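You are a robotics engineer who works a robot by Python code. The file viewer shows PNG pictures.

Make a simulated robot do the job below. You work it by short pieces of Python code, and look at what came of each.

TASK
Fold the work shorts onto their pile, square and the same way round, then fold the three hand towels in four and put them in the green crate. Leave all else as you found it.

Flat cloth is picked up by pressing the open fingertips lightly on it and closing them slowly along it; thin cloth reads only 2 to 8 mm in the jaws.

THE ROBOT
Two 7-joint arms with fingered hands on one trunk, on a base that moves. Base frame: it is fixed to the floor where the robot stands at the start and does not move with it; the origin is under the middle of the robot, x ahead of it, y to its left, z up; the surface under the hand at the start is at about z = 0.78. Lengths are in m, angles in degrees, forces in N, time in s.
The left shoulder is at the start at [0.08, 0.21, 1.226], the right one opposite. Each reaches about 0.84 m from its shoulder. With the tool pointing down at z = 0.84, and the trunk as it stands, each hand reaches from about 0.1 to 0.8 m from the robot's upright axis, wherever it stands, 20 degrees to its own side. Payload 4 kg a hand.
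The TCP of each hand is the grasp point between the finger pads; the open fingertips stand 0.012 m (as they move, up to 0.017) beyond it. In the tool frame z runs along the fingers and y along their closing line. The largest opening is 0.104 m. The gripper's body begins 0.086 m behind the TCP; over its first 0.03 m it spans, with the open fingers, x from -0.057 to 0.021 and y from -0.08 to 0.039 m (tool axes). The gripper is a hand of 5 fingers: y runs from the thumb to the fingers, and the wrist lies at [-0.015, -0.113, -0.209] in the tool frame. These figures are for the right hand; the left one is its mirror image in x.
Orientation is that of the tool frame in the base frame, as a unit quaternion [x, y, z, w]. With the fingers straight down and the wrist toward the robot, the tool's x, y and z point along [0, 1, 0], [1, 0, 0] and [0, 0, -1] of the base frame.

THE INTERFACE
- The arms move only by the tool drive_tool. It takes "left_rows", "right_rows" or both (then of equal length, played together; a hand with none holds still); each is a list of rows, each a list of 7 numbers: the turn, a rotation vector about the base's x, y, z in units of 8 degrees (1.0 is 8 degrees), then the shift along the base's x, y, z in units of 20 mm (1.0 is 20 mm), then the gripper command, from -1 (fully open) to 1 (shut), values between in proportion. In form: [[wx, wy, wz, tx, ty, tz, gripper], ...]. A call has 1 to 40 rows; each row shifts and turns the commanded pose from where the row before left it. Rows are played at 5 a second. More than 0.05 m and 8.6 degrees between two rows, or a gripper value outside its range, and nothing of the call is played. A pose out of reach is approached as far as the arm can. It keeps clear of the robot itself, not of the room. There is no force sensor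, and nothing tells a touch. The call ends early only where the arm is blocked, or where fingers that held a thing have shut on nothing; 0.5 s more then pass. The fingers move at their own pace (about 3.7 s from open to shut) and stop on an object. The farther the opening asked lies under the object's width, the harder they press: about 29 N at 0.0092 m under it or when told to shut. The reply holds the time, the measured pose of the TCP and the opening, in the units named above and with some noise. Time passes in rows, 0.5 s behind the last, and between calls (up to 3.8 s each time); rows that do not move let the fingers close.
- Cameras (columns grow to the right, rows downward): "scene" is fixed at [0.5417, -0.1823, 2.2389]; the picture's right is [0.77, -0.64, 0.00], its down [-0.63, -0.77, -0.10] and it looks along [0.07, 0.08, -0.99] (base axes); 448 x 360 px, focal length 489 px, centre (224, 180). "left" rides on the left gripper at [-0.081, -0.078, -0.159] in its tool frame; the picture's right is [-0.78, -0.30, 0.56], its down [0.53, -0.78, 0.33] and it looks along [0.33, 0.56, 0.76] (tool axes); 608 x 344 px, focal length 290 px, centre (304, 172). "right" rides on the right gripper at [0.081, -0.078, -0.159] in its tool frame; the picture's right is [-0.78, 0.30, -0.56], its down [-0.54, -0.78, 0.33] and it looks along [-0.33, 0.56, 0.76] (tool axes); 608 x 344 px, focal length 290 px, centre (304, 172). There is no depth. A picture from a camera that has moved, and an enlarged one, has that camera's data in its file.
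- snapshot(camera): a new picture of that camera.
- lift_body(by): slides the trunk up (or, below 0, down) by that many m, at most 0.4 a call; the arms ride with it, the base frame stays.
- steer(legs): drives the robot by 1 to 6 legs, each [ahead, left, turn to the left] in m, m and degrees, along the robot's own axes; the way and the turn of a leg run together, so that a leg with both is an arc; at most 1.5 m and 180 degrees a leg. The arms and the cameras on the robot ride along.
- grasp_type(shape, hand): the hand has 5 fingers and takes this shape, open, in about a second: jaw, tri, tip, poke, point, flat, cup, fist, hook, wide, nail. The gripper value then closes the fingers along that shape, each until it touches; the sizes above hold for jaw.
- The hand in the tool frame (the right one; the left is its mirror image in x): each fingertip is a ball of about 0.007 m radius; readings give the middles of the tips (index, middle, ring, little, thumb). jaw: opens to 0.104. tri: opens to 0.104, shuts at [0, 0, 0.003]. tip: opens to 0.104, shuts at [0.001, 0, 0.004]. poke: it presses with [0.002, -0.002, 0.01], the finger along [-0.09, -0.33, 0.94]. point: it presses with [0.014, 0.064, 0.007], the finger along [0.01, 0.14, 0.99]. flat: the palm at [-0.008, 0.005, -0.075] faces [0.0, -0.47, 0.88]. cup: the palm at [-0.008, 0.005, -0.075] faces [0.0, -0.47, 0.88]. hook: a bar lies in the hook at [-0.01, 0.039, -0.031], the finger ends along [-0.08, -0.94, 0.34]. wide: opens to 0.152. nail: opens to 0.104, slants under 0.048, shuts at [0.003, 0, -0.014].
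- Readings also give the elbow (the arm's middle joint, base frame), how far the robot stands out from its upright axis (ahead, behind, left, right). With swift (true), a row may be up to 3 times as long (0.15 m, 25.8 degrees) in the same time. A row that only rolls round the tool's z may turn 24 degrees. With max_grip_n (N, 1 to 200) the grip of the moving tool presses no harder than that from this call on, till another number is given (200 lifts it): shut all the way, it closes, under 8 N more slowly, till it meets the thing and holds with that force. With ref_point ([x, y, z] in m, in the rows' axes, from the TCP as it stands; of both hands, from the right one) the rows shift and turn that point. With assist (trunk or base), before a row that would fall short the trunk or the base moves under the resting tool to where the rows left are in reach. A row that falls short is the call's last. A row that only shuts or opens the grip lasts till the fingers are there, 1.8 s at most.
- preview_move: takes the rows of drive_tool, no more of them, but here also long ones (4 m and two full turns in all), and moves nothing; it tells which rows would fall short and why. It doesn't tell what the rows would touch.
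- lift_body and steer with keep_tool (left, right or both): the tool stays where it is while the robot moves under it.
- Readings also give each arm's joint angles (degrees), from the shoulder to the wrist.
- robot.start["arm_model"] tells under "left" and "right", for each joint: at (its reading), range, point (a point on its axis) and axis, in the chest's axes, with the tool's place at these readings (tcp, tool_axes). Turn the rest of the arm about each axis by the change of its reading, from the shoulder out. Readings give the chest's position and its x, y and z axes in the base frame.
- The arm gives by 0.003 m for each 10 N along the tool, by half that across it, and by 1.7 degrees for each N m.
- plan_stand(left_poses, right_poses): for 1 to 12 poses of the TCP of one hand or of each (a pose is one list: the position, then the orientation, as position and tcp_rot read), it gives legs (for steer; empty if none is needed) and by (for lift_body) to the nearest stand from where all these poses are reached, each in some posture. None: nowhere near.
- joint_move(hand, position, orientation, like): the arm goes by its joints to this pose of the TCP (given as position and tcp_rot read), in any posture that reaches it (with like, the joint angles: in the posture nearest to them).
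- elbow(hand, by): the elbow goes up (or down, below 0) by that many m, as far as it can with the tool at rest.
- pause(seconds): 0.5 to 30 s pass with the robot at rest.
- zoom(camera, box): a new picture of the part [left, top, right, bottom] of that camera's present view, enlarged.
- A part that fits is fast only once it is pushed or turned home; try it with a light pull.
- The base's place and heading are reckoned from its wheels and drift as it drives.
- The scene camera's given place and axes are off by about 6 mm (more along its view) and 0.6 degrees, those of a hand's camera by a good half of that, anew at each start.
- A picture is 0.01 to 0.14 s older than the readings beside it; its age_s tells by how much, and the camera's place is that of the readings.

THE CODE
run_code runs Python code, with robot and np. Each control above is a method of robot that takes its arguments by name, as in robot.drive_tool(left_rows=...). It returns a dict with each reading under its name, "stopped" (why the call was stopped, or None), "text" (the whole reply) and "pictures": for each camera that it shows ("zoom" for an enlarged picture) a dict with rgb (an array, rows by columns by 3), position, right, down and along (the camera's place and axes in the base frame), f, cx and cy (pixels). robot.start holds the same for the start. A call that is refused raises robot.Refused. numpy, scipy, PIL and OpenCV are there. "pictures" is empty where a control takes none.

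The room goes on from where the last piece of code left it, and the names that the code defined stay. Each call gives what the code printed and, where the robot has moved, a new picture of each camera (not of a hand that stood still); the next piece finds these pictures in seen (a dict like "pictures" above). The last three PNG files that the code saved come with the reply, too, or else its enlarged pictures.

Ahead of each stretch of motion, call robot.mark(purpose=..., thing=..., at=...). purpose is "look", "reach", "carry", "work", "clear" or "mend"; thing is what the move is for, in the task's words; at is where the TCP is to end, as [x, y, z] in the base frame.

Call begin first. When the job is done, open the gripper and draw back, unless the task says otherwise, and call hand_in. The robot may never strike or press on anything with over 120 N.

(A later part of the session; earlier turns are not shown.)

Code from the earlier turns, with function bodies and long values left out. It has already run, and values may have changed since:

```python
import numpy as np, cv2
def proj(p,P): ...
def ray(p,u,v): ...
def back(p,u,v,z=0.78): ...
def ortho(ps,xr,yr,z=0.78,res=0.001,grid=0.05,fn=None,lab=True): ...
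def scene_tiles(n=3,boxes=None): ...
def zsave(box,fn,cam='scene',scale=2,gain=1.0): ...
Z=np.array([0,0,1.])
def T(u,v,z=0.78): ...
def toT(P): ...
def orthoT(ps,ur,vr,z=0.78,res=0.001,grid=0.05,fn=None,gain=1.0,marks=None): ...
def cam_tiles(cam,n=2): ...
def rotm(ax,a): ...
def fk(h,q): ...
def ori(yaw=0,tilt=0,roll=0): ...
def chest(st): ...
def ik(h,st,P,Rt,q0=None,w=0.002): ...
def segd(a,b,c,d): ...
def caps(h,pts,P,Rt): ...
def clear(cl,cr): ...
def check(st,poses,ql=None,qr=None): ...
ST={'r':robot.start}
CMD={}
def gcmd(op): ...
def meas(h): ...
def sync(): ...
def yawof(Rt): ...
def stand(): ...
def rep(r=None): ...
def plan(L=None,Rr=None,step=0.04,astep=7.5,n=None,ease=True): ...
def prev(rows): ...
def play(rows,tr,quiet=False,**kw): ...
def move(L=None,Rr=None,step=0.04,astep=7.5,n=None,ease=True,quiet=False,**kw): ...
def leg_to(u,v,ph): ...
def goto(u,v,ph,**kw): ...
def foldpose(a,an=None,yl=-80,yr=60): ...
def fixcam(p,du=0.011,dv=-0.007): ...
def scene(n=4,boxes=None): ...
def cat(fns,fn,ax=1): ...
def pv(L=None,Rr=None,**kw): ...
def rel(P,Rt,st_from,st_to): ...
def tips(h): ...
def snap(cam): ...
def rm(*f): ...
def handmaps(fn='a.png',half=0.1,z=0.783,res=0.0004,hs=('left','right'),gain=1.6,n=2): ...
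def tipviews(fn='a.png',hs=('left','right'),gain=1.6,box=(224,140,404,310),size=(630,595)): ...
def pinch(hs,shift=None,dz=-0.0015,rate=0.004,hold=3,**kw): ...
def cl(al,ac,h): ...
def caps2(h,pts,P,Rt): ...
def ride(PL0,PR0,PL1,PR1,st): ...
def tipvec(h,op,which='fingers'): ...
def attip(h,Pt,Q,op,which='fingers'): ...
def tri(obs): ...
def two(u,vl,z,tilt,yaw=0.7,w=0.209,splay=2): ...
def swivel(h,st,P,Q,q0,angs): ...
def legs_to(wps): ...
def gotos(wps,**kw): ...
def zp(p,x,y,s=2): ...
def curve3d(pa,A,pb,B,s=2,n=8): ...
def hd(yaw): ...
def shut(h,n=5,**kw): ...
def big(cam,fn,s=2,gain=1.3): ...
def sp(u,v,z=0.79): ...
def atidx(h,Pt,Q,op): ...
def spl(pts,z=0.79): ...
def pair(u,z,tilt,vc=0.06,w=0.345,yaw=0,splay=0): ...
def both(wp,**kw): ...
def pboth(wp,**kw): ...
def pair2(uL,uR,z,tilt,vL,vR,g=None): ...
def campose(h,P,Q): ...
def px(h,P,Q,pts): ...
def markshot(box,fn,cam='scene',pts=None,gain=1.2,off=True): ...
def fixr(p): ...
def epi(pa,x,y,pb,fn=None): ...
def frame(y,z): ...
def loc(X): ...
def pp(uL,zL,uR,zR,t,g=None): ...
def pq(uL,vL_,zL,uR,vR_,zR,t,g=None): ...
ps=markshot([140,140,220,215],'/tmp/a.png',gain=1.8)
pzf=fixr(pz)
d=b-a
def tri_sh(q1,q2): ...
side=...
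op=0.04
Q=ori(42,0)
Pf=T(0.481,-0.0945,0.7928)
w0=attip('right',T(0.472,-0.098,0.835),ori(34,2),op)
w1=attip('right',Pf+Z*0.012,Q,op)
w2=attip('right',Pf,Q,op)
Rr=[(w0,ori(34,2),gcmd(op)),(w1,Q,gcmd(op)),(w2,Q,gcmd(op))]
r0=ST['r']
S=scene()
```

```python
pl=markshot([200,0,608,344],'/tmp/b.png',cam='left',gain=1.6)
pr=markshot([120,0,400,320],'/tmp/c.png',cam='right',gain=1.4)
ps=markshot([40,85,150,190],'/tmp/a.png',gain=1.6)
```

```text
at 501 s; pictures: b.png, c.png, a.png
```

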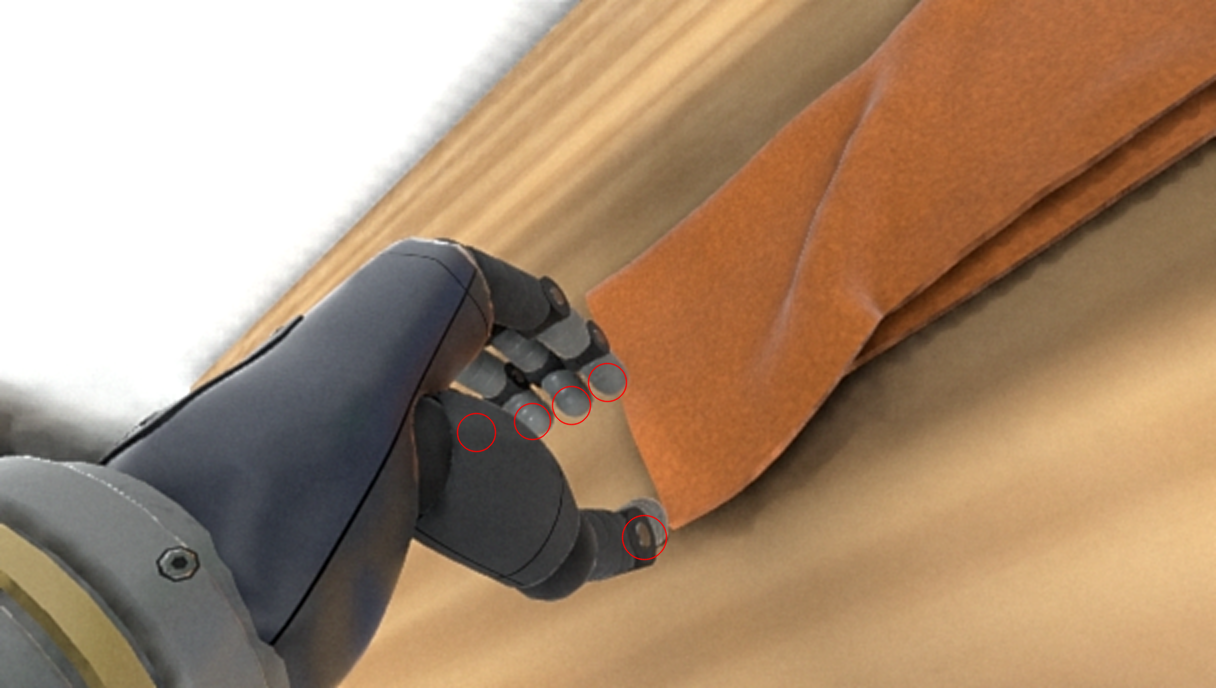

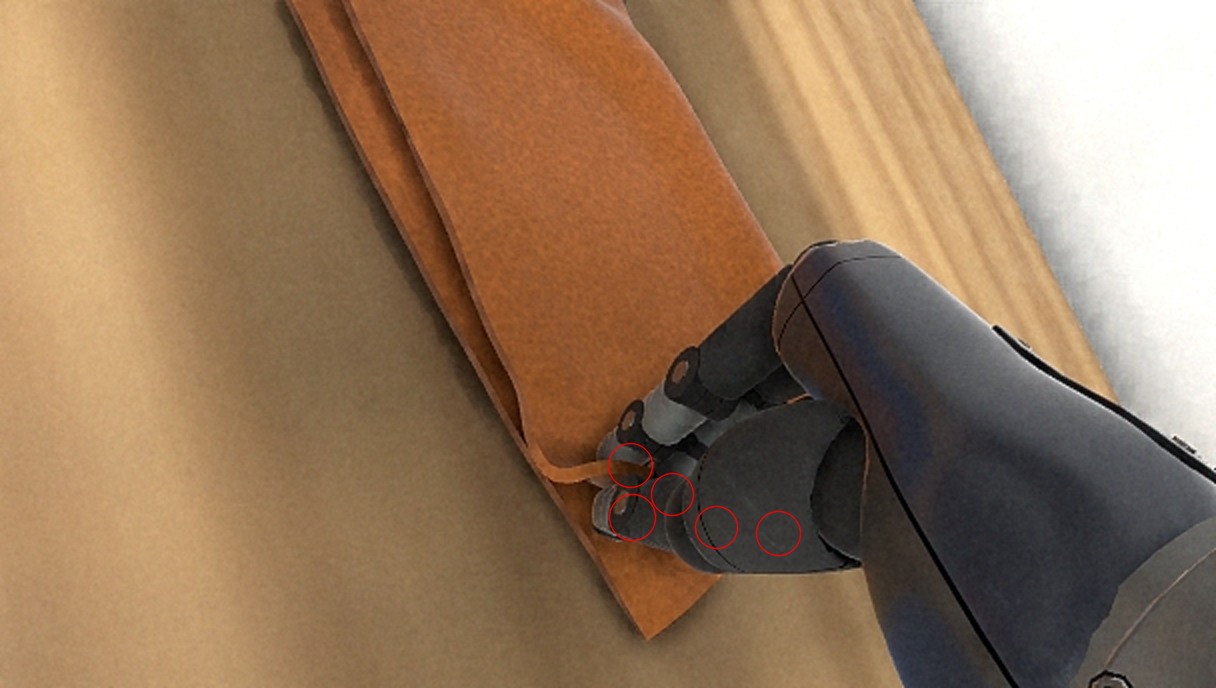

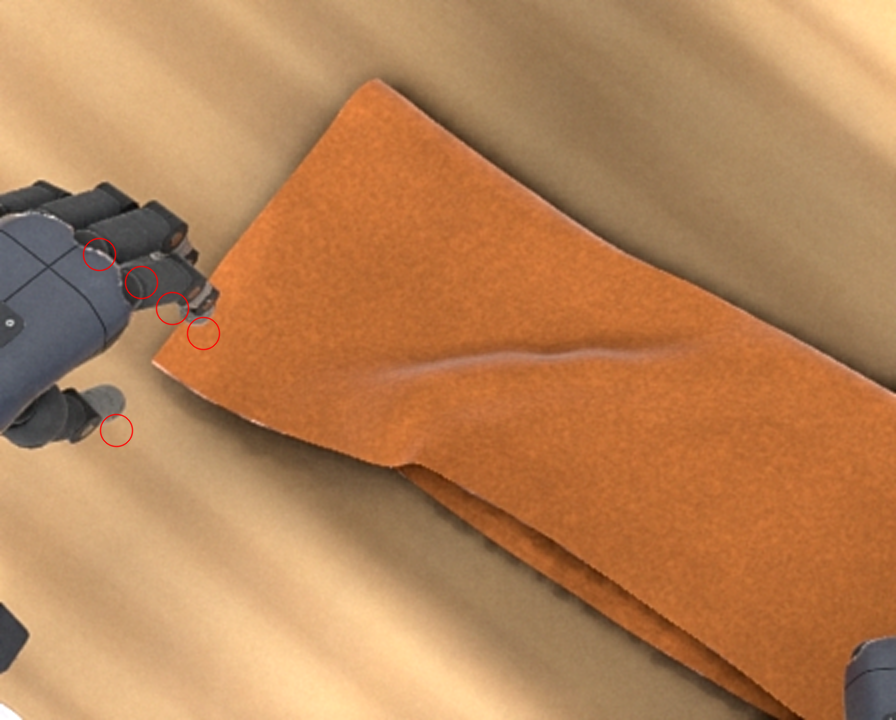

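```python
print('top L corner',np.round(toT(back(pl,672/2,528/2,0.785)),4),'lower R',np.round(toT(back(fixr(pr),648/2,638/2,0.784)),4))
opl=0.04; Ql=ori(0,-6)
Pf=T(0.447,0.238,0.7925)
l1=attip('left',T(0.445,0.241,0.815),ori(0,-3),opl); l2=attip('left',Pf,Ql,opl)
R0=CMD['right'][0].copy(); Qr=ori(42,0)
L=[(l1,ori(0,-3),None),(l2,Ql,None),(l2,Ql,None),(l2,Ql,None)]
Rr=[(R0+Z*0.006,Qr,None),(R0+Z*0.022,Qr,None),(R0+T(0.010,-0.019,0.02)-T(0,0,0),ori(38,2),None),(R0+T(0.013,-0.027,0.006)-T(0,0,0),ori(36,3),None)]
robot.mark(purpose='mend',thing='orange hand towel',at=Rr[-1][0].tolist())
r=move(L,Rr,step=[0.02,0.01,0.008,0.008],max_grip_n=12)
print(np.round(tips('left'),4))
S=scene()
orthoT(S,(0.3,0.75),(-0.25,0.35),z=0.783,fn='/tmp/a.png',gain=1.2,res=0.0007)
pl=markshot([200,0,608,344],'/tmp/b.png',cam='left',gain=1.6)
pr=markshot([120,0,400,320],'/tmp/c.png',cam='right',gain=1.4)
```

```text
top L corner [0.402 0.273 0.785] lower R [ 0.4642 -0.1438  0.784 ]
t=504.0 stopped=None stand=[0.021 0.076 0.7   1.331]
  left T [0.4215 0.2366 0.8003] err [1.  1.1 1. ] yaw -0 z [-0.1  -0.   -0.99] open 0.0398 q [10, -9, -15, 92, -6, -52, 7] elb [0.03 0.28 1.04]
  right T [ 0.4854 -0.127   0.8036] err [-0.2 -1.3  0. ] yaw 36 z [ 0.04  0.03 -1.  ] open 0.0 q [13, 5, 2, 77, 35, -59, -64] elb [ 0.1  -0.13  1.03]
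[[0.4473 0.2306 0.7937]
 [0.4478 0.2476 0.7934]
 [0.4492 0.2636 0.7967]
 [0.4517 0.2799 0.8092]
 [0.3928 0.2365 0.7999]]
at 504 s; pictures: scene, right, left, a.png, b.png, c.png
```

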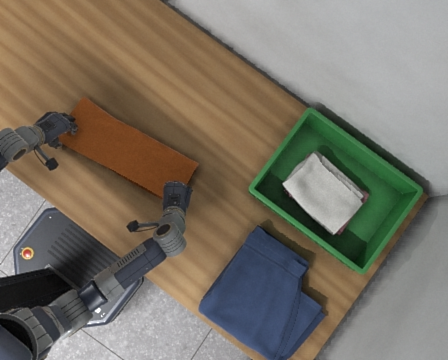

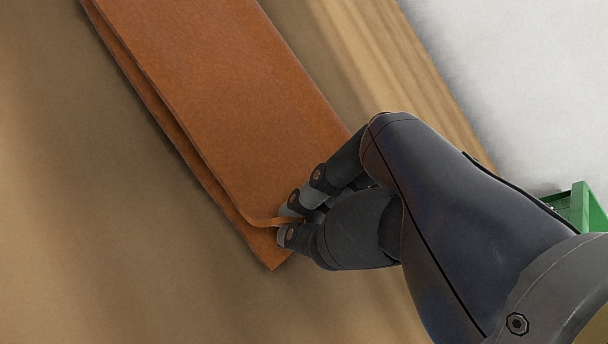

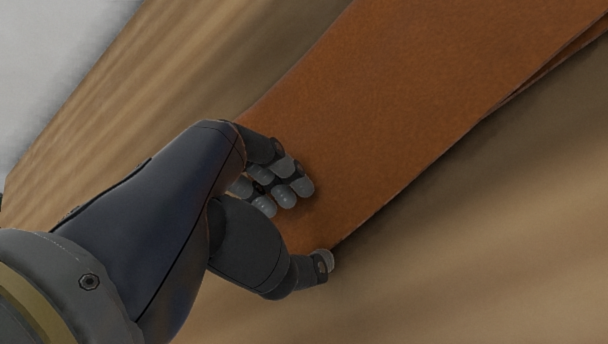

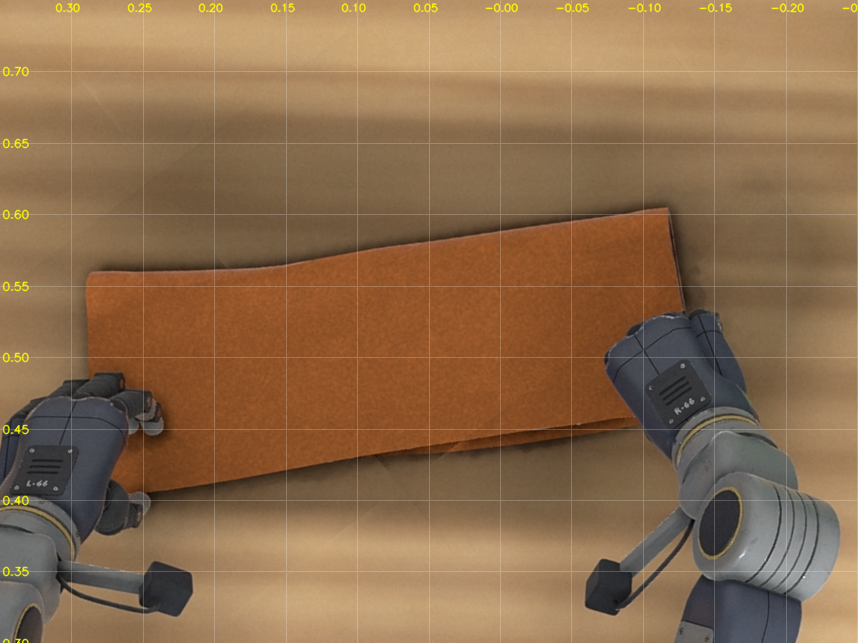

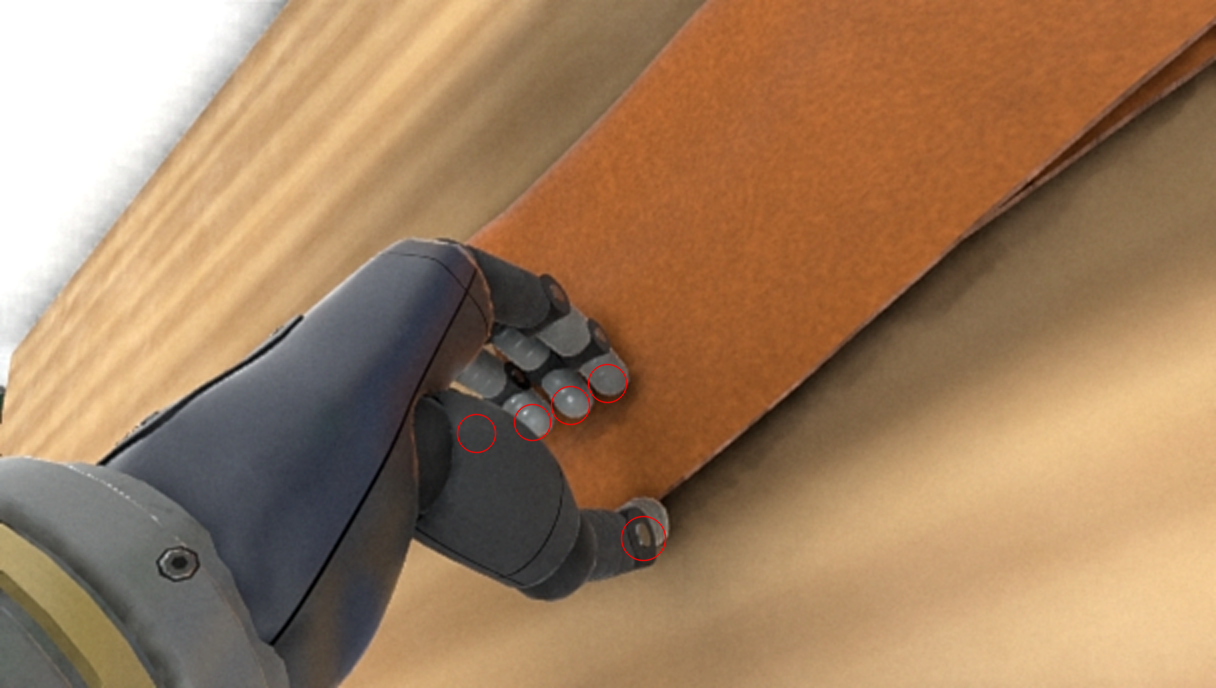

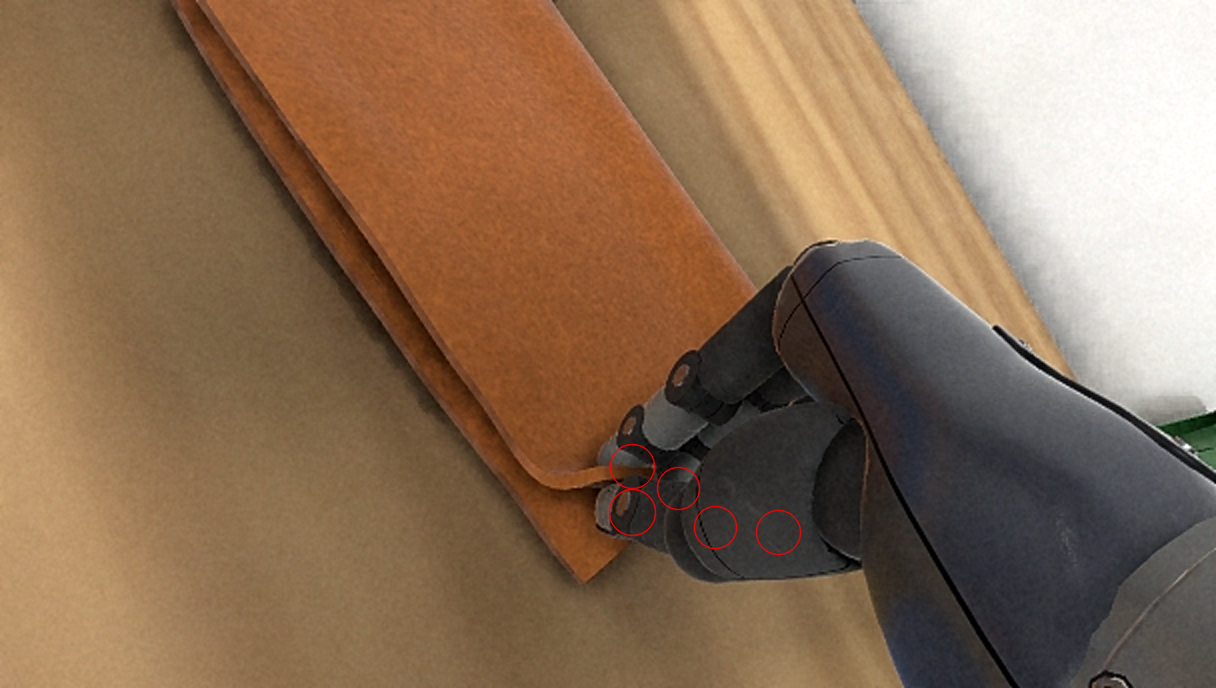

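```python
robot.mark(purpose='clear',thing='orange hand towel',at=T(0.45,-0.145,0.82).tolist())
Qr=ori(36,0)
f0=T(0.486,-0.121,0.7995)
Rr=[(attip('right',f0,Qr,0.004),Qr,1.0),(attip('right',f0,Qr,0.016),Qr,gcmd(0.018)),(attip('right',f0+T(-0.006,-0.004,0)-T(0,0,0),Qr,0.034),Qr,gcmd(0.036))]
r=move(None,Rr,n=7,ease=False,max_grip_n=200)
print(np.round(tips('right'),4))
markshot([220,140,360,300],'/tmp/b.png',cam='right',gain=1.6)
```

```text
t=506.0 stopped=None stand=[0.021 0.076 0.7   1.331]
  left T [0.4214 0.2362 0.8005] err [0.9 0.7 1.2] yaw -0 z [-0.1  -0.   -0.99] open 0.0391 q [10, -9, -15, 92, -6, -52, 7] elb [0.03 0.28 1.04]
  right T [ 0.4589 -0.1385  0.8037] err [-0.2 -1.4  0.2] yaw 36 z [ 0.01  0.   -1.  ] open 0.034 q [14, 1, 3, 81, 33, -62, -64] elb [ 0.09 -0.13  1.03]
[[ 0.4757 -0.1185  0.8002]
 [ 0.4856 -0.1329  0.7999]
 [ 0.4954 -0.1468  0.8037]
 [ 0.5053 -0.1577  0.8165]
 [ 0.4392 -0.1531  0.8001]]
at 506 s; pictures: scene, right, b.png
```

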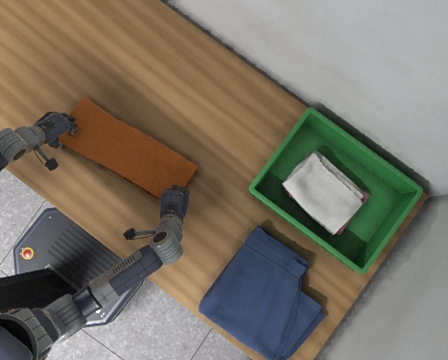

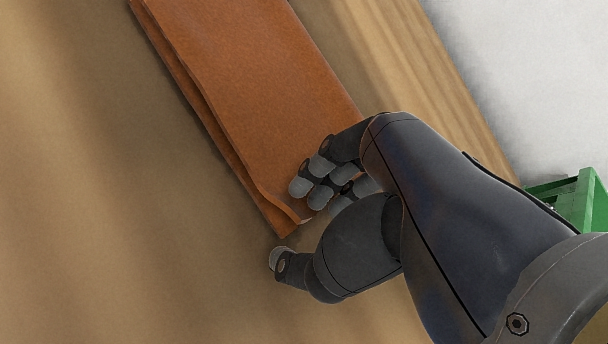

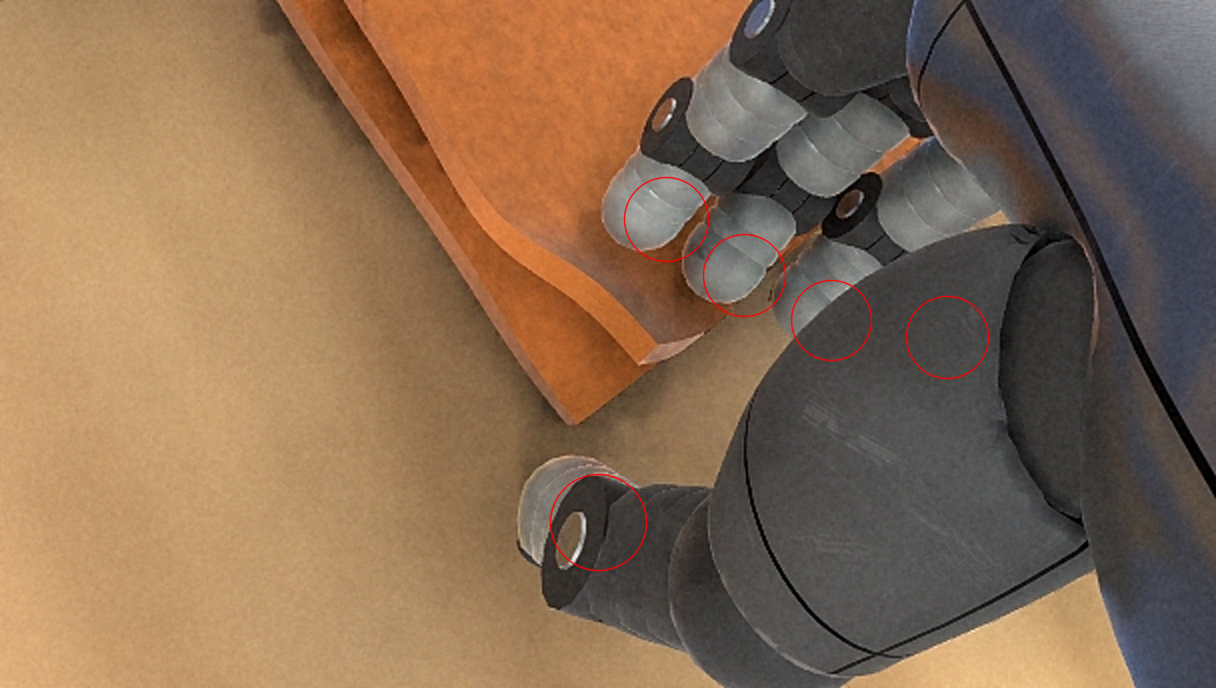

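```python
g=gcmd(0.054)
L=[(T(0.425,0.232,0.835),ori(-8,-4),gcmd(0.044)),(T(0.47,0.16,0.875),ori(-50,0),g),(T(0.502,0.07,0.85),ori(-82,1),g)]
Rr=[(T(0.452,-0.143,0.84),ori(33,2),None),(T(0.415,-0.16,0.95),ori(15,12),None),(T(0.385,-0.165,1.05),ori(0,22),None)]
r0=ST['r']
check(stand(),[(a[0],a[1],b[0],b[1]) for a,b in zip(L,Rr)],np.array(r0['left_joint angles']),np.array(r0['right_joint angles']))
if 'every row' in pv(L,Rr,step=[0.02,0.04,0.04])['text']:
    robot.mark(purpose='reach',thing='orange hand towel',at=T(0.502,0.07,0.7975).tolist())
    r=move(L,Rr,step=[0.02,0.04,0.04])
    S=scene()
    orthoT(S,(0.3,0.75),(-0.25,0.35),z=0.785,fn='/tmp/a.png',gain=1.2,res=0.0007)
    pl=markshot([0,0,608,344],'/tmp/b.png',cam='left',gain=1.4)
    pr=markshot([0,0,608,344],'/tmp/c.png',cam='right',gain=1.2)
```

```text
L [  9.  -9. -14.  97.   1. -56.  -5.] 0.000 0 elb [0.03 0.28 1.04] | R [ 15.  -2.   4.  90.  33. -66. -59.] 0.000 0 elb [ 0.07 -0.12  1.03] clr 0.232
L [  9.   8. -17.  89.  28. -69. -46.] 0.000 0 elb [0.12 0.3  1.03] | R [ 20. -16.   5. 118.  33. -64. -43.] 0.000 0 elb [ 0.01 -0.1   1.05] clr 0.242
L [ -3.  27. -20.  60.  45. -71. -70.] 0.000 0 elb [0.22 0.29 1.06] | R [ 27. -29.  -1. 139.  26. -57. -29.] 0.000 0 elb [-0.05 -0.06  1.08] clr 0.225
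14 rows: every row is in reach
t=509.3 stopped=None stand=[0.021 0.076 0.7   1.331]
  left T [0.502  0.0711 0.8488] err [ 0.   1.1 -1.2] yaw -82 z [-0.   -0.02 -1.  ] open 0.053 q [-2, 28, -21, 60, 45, -71, -70] elb [0.22 0.29 1.06]
  right T [ 0.3856 -0.1662  1.0506] err [ 0.6 -1.2  0.6] yaw -0 z [ 0.38 -0.   -0.93] open 0.0357 q [25, -29, 0, 140, 25, -56, -28] elb [-0.05 -0.07  1.08]
at 509 s; pictures: scene, right, left, a.png, b.png, c.png
```

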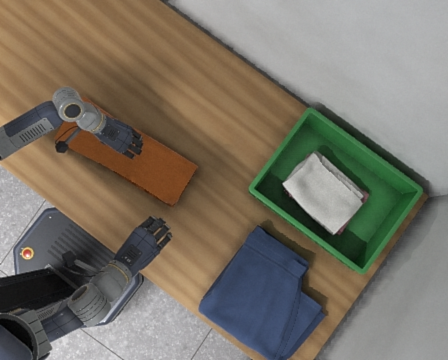

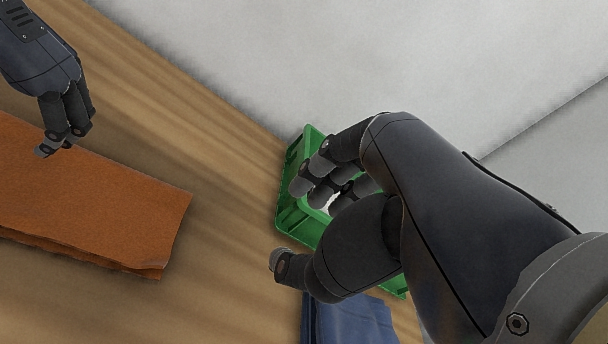

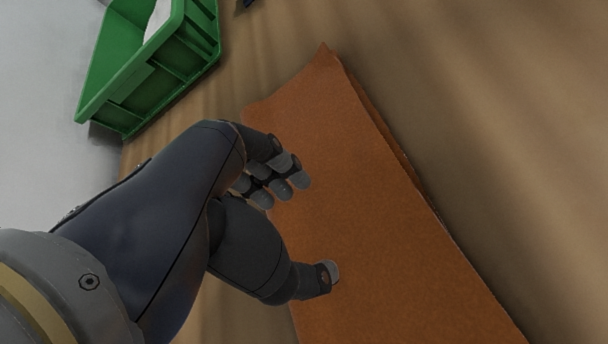

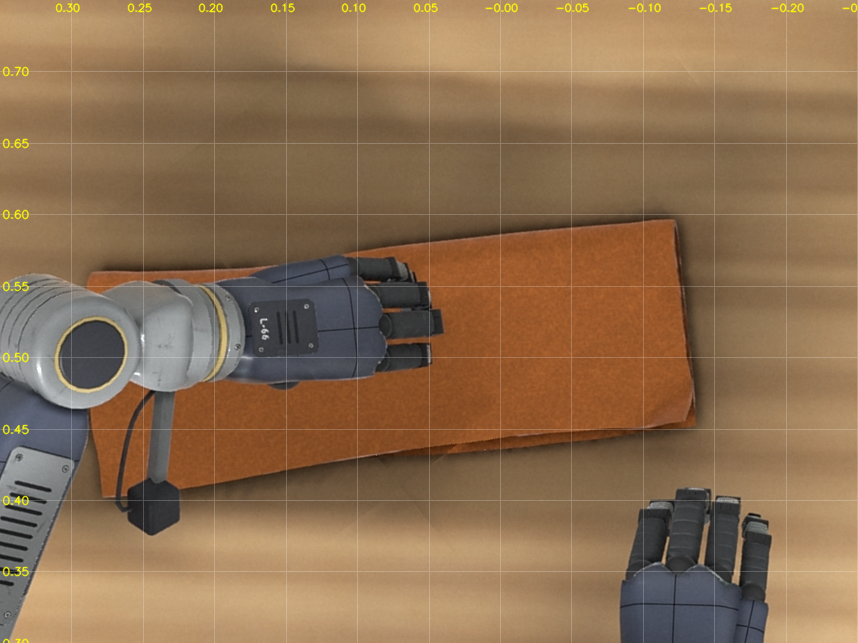

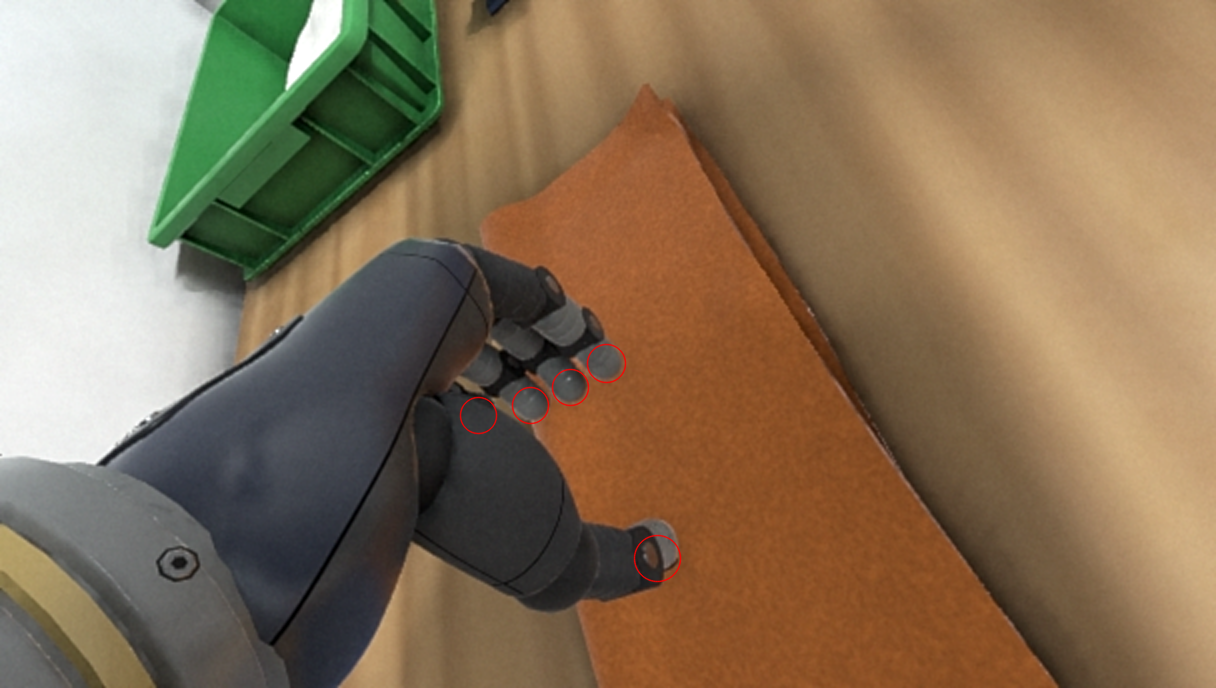

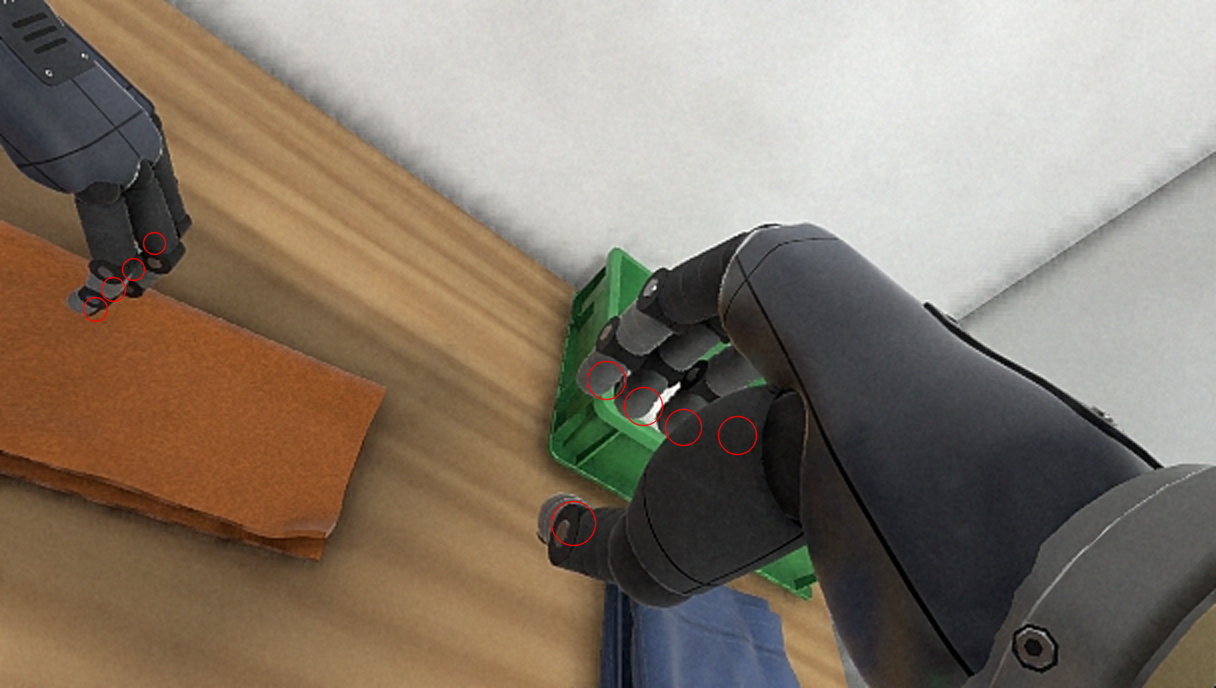

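```python
print('L cam: lowerR',np.round(toT(back(pl,672/2,100/2,0.784)),4),'apexR',np.round(toT(back(pl,483/2,220/2,0.797)),4),'near',np.round(toT(back(pl,880/2,440/2,0.787)),4),np.round(toT(back(pl,1055/2,682/2,0.787)),4),'far',np.round(toT(back(pl,535/2,430/2,0.794)),4),np.round(toT(back(pl,597/2,682/2,0.794)),4))
prf=fixr(pr)
print('R cam: lowerR',np.round(toT(back(prf,321/2,557/2,0.784)),4),'apexR',np.round(toT(back(prf,386/2,387/2,0.797)),4),'idx',np.round(tips('left')[0],4))
ps=markshot([40,85,210,215],'/tmp/a.png',gain=1.5)
```

```text
L cam: lowerR [ 0.4576 -0.1421  0.784 ] apexR [ 0.5946 -0.1349  0.797 ] near [0.4314 0.0791 0.787 ] [0.4163 0.1563 0.787 ] far [0.5762 0.0195 0.794 ] [0.5614 0.1319 0.794 ]
R cam: lowerR [ 0.4592 -0.1426  0.784 ] apexR [ 0.6016 -0.1245  0.797 ] idx [0.5005 0.0363 0.8451]
at 509 s; pictures: a.png
```

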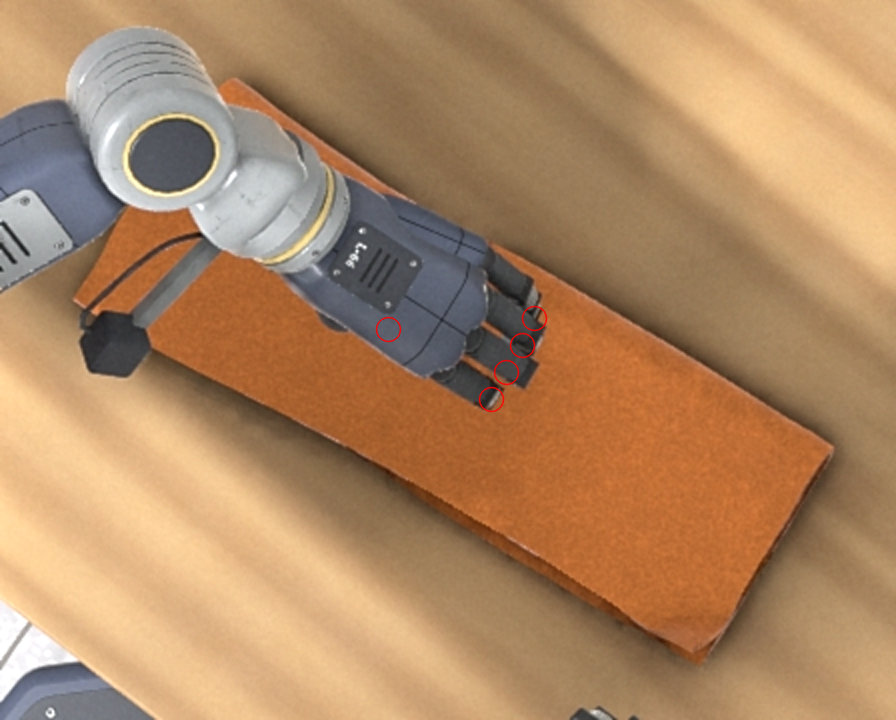

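```python
Q=ori(-83.5,1)
r=move([(T(0.4985,0.061,0.812),Q,None),(T(0.4985,0.061,0.7975),Q,None)],None,step=[0.02,0.008])
r=pinch(['left'],dz=-0.003,max_grip_n=18)
print(np.round(tips('left'),4))
pl=markshot([200,60,480,344],'/tmp/b.png',cam='left',gain=1.5)
pr=markshot([0,60,260,320],'/tmp/c.png',cam='right',gain=1.3)
```

```text
t=510.7 stopped=None stand=[0.021 0.076 0.7   1.331]
  left T [0.4988 0.062  0.798 ] err [0.3 1.  0.5] yaw -84 z [-0.   -0.02 -1.  ] open 0.0534 q [-5, 28, -20, 49, 49, -63, -78] elb [0.22 0.28 1.06]
  right T [ 0.385  -0.1663  1.05  ] err [-0.  -1.3  0. ] yaw -0 z [ 0.38 -0.   -0.93] open 0.0357 q [25, -29, 0, 140, 25, -56, -28] elb [-0.05 -0.07  1.08]
t=515.4 stopped=None stand=[0.021 0.076 0.7   1.331]
  left T [0.5007 0.0612 0.7969] err [2.2 0.2 2.4] yaw -84 z [ 0.   -0.03 -1.  ] open 0.0133 q [-5, 29, -20, 48, 49, -63, -79] elb [0.22 0.28 1.06]
  right T [ 0.385  -0.1665  1.0498] err [ 0.  -1.5 -0.2] yaw -0 z [ 0.38 -0.   -0.93] open 0.0357 q [25, -29, 0, 139, 25, -56, -28] elb [-0.05 -0.07  1.08]
[[0.4961 0.0472 0.7943]
 [0.5127 0.0472 0.7929]
 [0.53   0.0535 0.7974]
 [0.5444 0.0553 0.8094]
 [0.499  0.0693 0.7959]]
at 515 s; pictures: scene, left, b.png, c.png
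```

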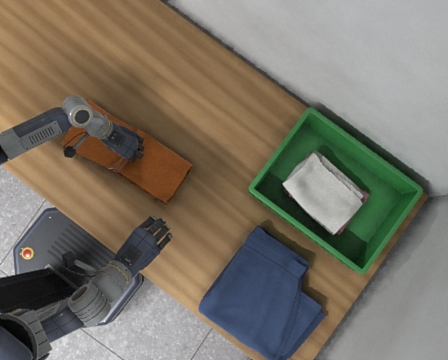

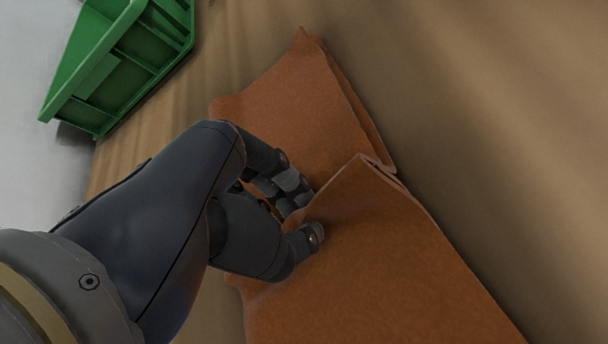

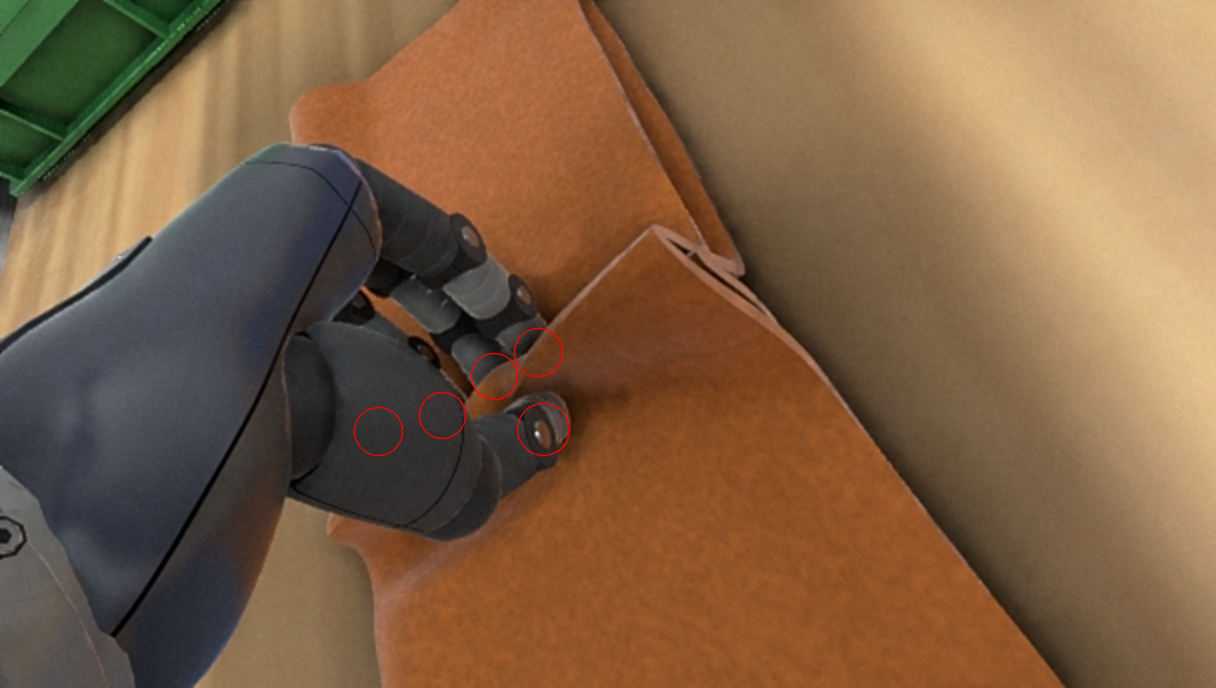

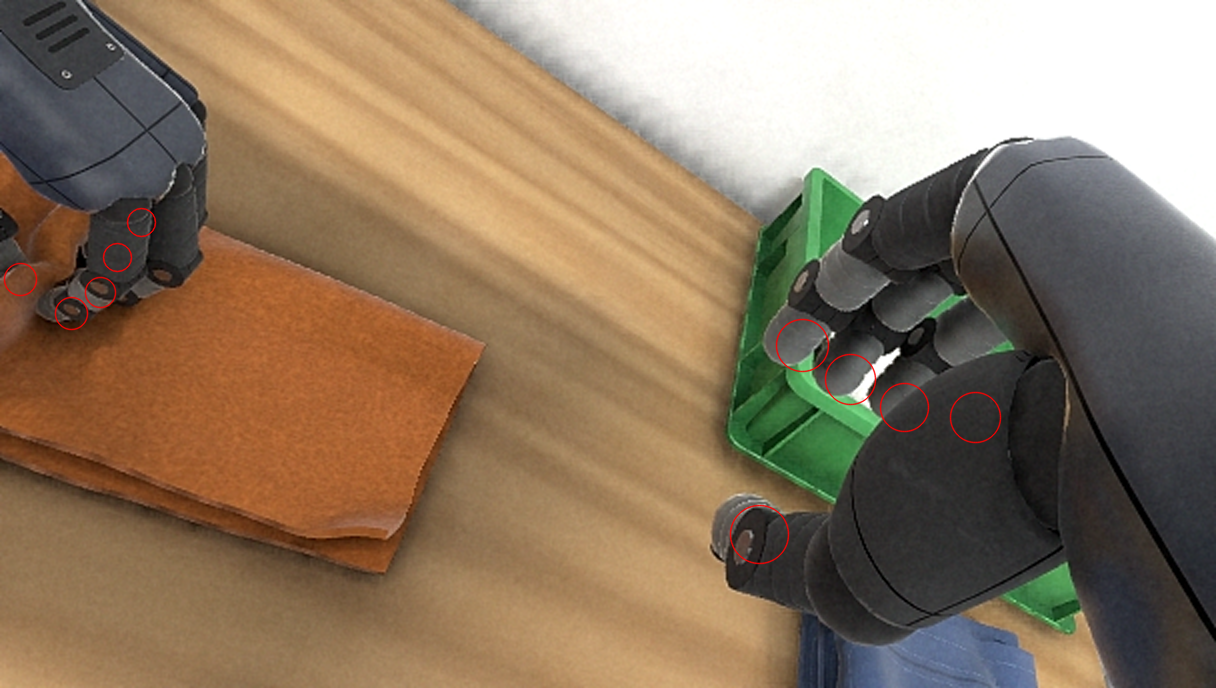

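```python
L=[(T(0.4995,0.061,0.83),ori(-83.5,1),None),(T(0.503,0.062,0.99),ori(-83,3),None),(T(0.535,0.055,1.115),ori(-76,12),None)]
r0=ST['r']
check(stand(),[(a[0],a[1],CMD['right'][0],CMD['right'][1]) for a in L],np.array(r0['left_joint angles']),np.array(r0['right_joint angles']))
if 'every row' in pv(L,None,step=[0.012,0.025,0.03])['text']:
    robot.mark(purpose='work',thing='orange hand towel',at=L[-1][0].tolist())
    r=move(L,None,step=[0.012,0.025,0.03])
    pl=markshot([0,0,608,344],'/tmp/b.png',cam='left',gain=1.4)
    pr=markshot([0,0,608,344],'/tmp/c.png',cam='right',gain=1.2)
    ps=markshot([40,60,210,215],'/tmp/a.png',gain=1.5)
```

```text
L [ -4.  28. -21.  55.  46. -67. -73.] 0.000 0 elb [0.22 0.29 1.06] | R [ 25. -29.   1. 139.  26. -56. -28.] 0.000 0 elb [-0.05 -0.07  1.08] clr 0.225
L [ -2.  34. -20.  78.  46. -88. -56.] 0.000 0 elb [0.25 0.29 1.07] | R [ 25. -29.   1. 139.  26. -56. -28.] 0.000 0 elb [-0.05 -0.07  1.08] clr 0.183
L [ -2.  45. -14.  82.  52. -93. -43.] 0.000 0 elb [0.29 0.29 1.11] | R [ 25. -29.   1. 139.  26. -56. -28.] 0.000 0 elb [-0.05 -0.07  1.08] clr 0.194
16 rows: every row is in reach
t=519.8 stopped=None stand=[0.021 0.076 0.7   1.331]
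  left T [0.5358 0.0572 1.1135] err [ 0.8  2.2 -1.5] yaw -76 z [ 0.04 -0.2  -0.98] open 0.0099 q [-2, 45, -13, 82, 52, -94, -44] elb [0.29 0.29 1.1 ]
  right T [ 0.3852 -0.1663  1.0499] err [ 0.2 -1.3 -0.1] yaw -0 z [ 0.38 -0.   -0.93] open 0.0357 q [25, -30, 0, 140, 25, -56, -28] elb [-0.05 -0.07  1.08]
at 521 s; pictures: scene, left, b.png, c.png, a.png
```

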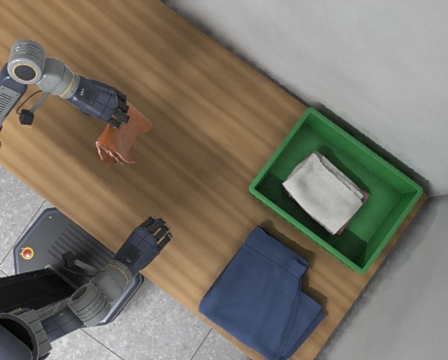

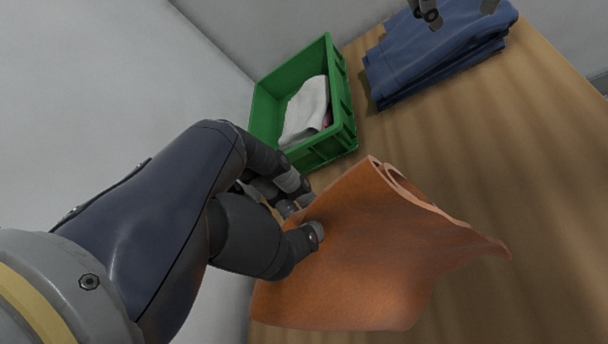

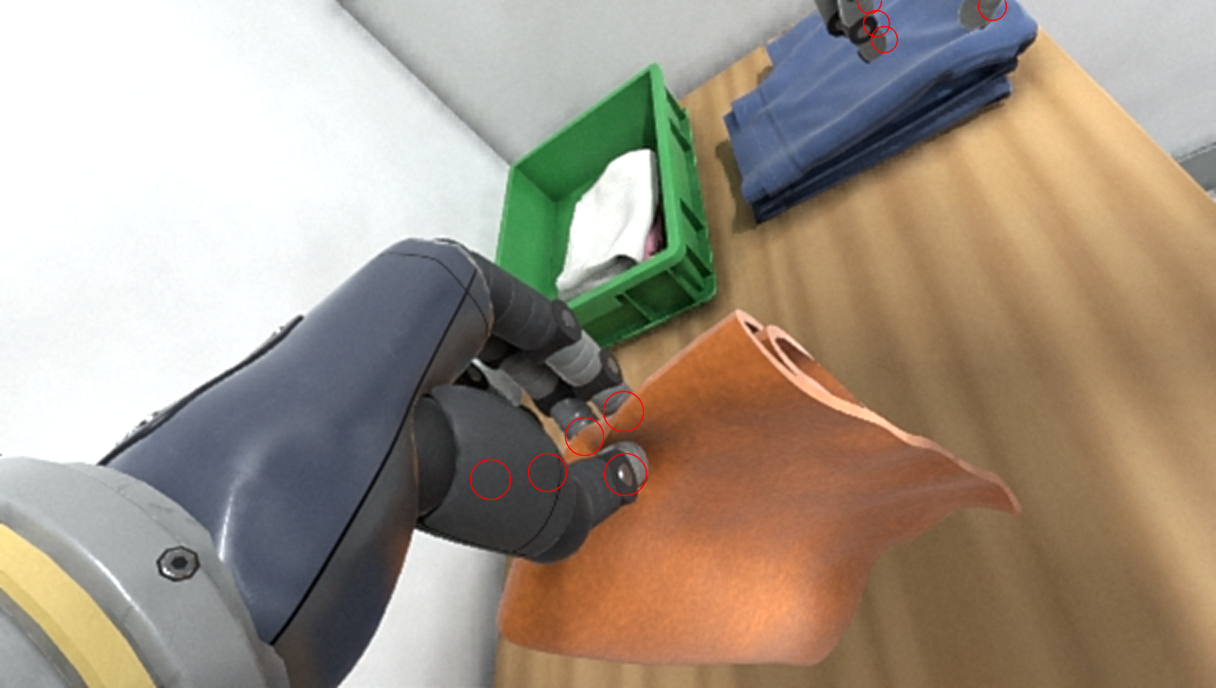

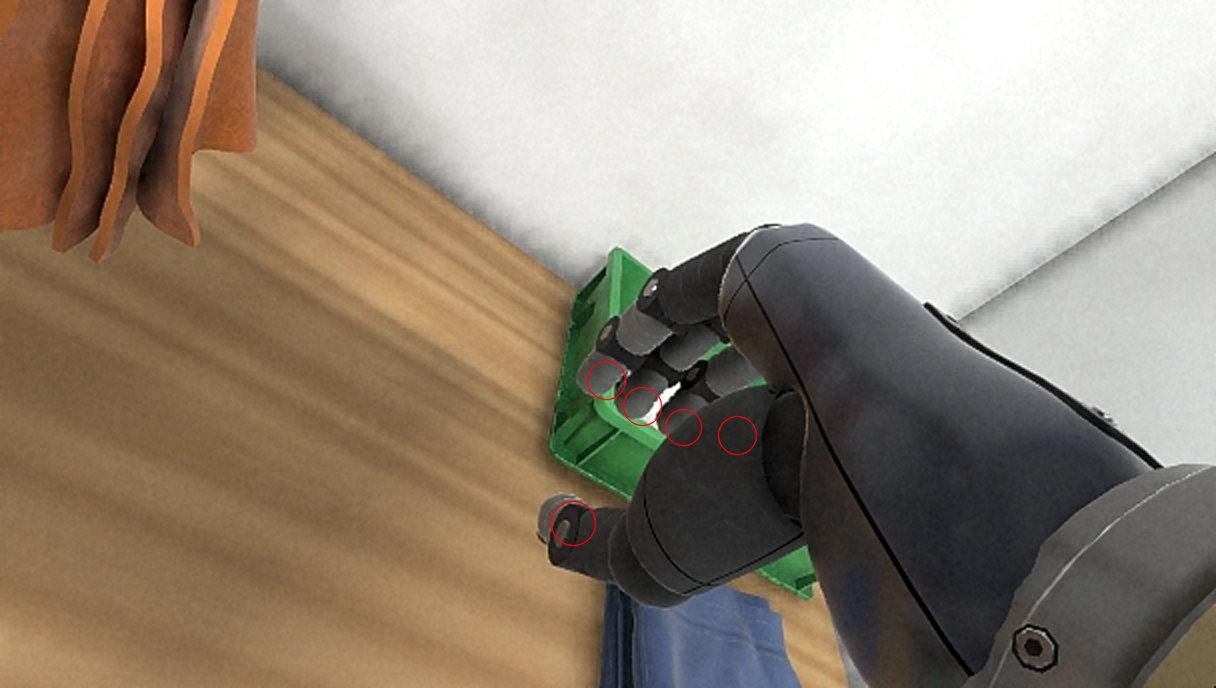

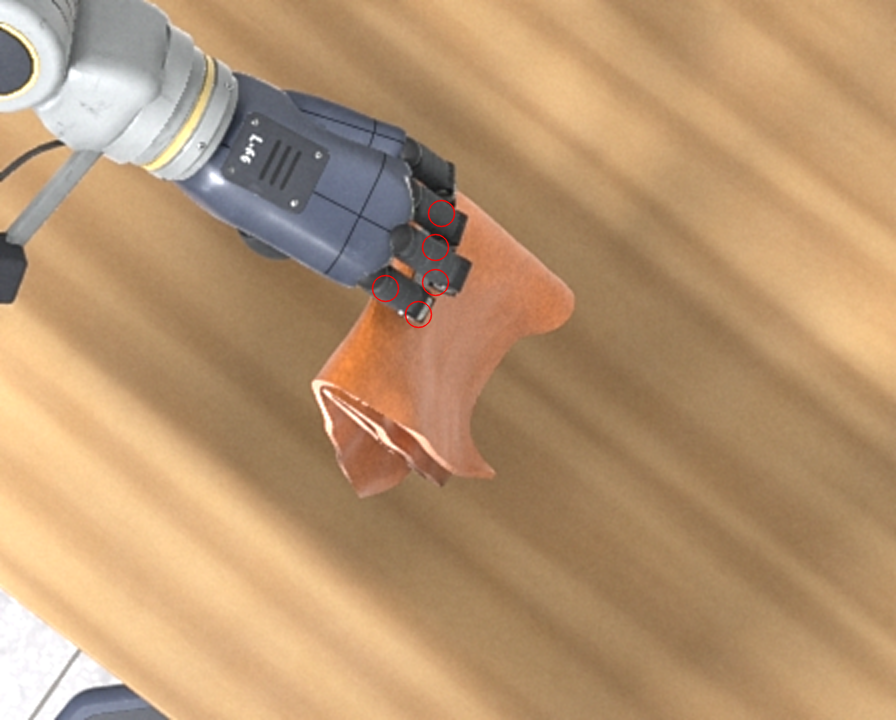

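```python
st=np.array([0.16,-0.295,-15,1.331])
path=[(0.77,-0.57,1.08,24,8),(0.77,-0.598,1.015,24,8),(0.77,-0.555,0.99,22,8),(0.77,-0.49,0.94,18,6),(0.77,-0.44,0.893,16,4),(0.77,-0.418,0.857,16,2)]
Pr=T(0.449,-0.623,1.05); Qr=ori(-15.7,22)
r0=ST['r']
check(st,[(T(u,v,z),ori(-90,t,ro),Pr,Qr) for u,v,z,t,ro in path],np.array(r0['left_joint angles']),np.array(r0['right_joint angles']))
print(leg_to(0.16,-0.295,-15))
```

```text
L [-12.  61.  -7.  37.  59. -63. -73.] 0.000 0 elb [ 0.51 -0.22  1.17] | R [ 25. -29.  -1. 139.  24. -56. -27.] 0.000 0 elb [ 0.06 -0.42  1.08] clr 0.247
L [-16.  64.  -4.  18.  64. -54. -87.] 0.000 0 elb [ 0.51 -0.25  1.18] | R [ 25. -29.  -1. 139.  24. -56. -27.] 0.000 0 elb [ 0.06 -0.42  1.08] clr 0.219
L [-12.  57.  -5.  28.  61. -58. -85.] 0.000 0 elb [ 0.5  -0.22  1.15] | R [ 25. -29.  -1. 139.  24. -56. -27.] 0.000 0 elb [ 0.06 -0.42  1.08] clr 0.239
L [ -6.  51.  -6.  31.  60. -62. -87.] 0.000 0 elb [ 0.5  -0.19  1.13] | R [ 25. -29.  -1. 139.  24. -56. -27.] 0.000 0 elb [ 0.06 -0.42  1.08] clr 0.277
L [ -2.  49.  -6.  26.  60. -63. -94.] 0.000 0 elb [ 0.5  -0.17  1.12] | R [ 25. -29.  -1. 139.  24. -56. -27.] 0.000 0 elb [ 0.06 -0.42  1.08] clr 0.290
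L [  -0.   53.   -3.   12.   63.  -62. -104.] 0.000 0 elb [ 0.51 -0.17  1.14] | R [ 25. -29.  -1. 139.  24. -56. -27.] 0.000 0 elb [ 0.06 -0.42  1.08] clr 0.294
[0.18509246887774, -0.3522692003236484, -15.699999999999998]
at 521 s; pictures: none, as the robot has not moved
```

```python
robot.mark(purpose='carry',thing='orange hand towel',at=T(0.77,-0.418,0.857).tolist())
r=goto(0.16,-0.295,-15)
pl=markshot([0,0,608,344],'/tmp/b.png',cam='left',gain=1.3)
pr=markshot([0,0,608,344],'/tmp/c.png',cam='right',gain=1.1)
ps=markshot([230,70,430,290],'/tmp/a.png',gain=1.3)
```

```text
leg [  0.185  -0.352 -15.7  ]
t=523.4 stopped=None stand=[  0.158  -0.297 -13.9     1.331]
  left T [ 0.6553 -0.4375  1.1148] err [0. 0. 0.] yaw -90 z [-0.01 -0.21 -0.98] open 0.0088 q [-2, 45, -13, 83, 52, -94, -44] elb [ 0.48 -0.16  1.1 ]
  right T [ 0.4538 -0.6161  1.0509] err [0. 0. 0.] yaw -14 z [ 0.36 -0.1  -0.93] open 0.0357 q [25, -30, 0, 140, 26, -56, -28] elb [ 0.06 -0.41  1.08]
at 524 s; pictures: scene, right, left, b.png, c.png, a.png
```

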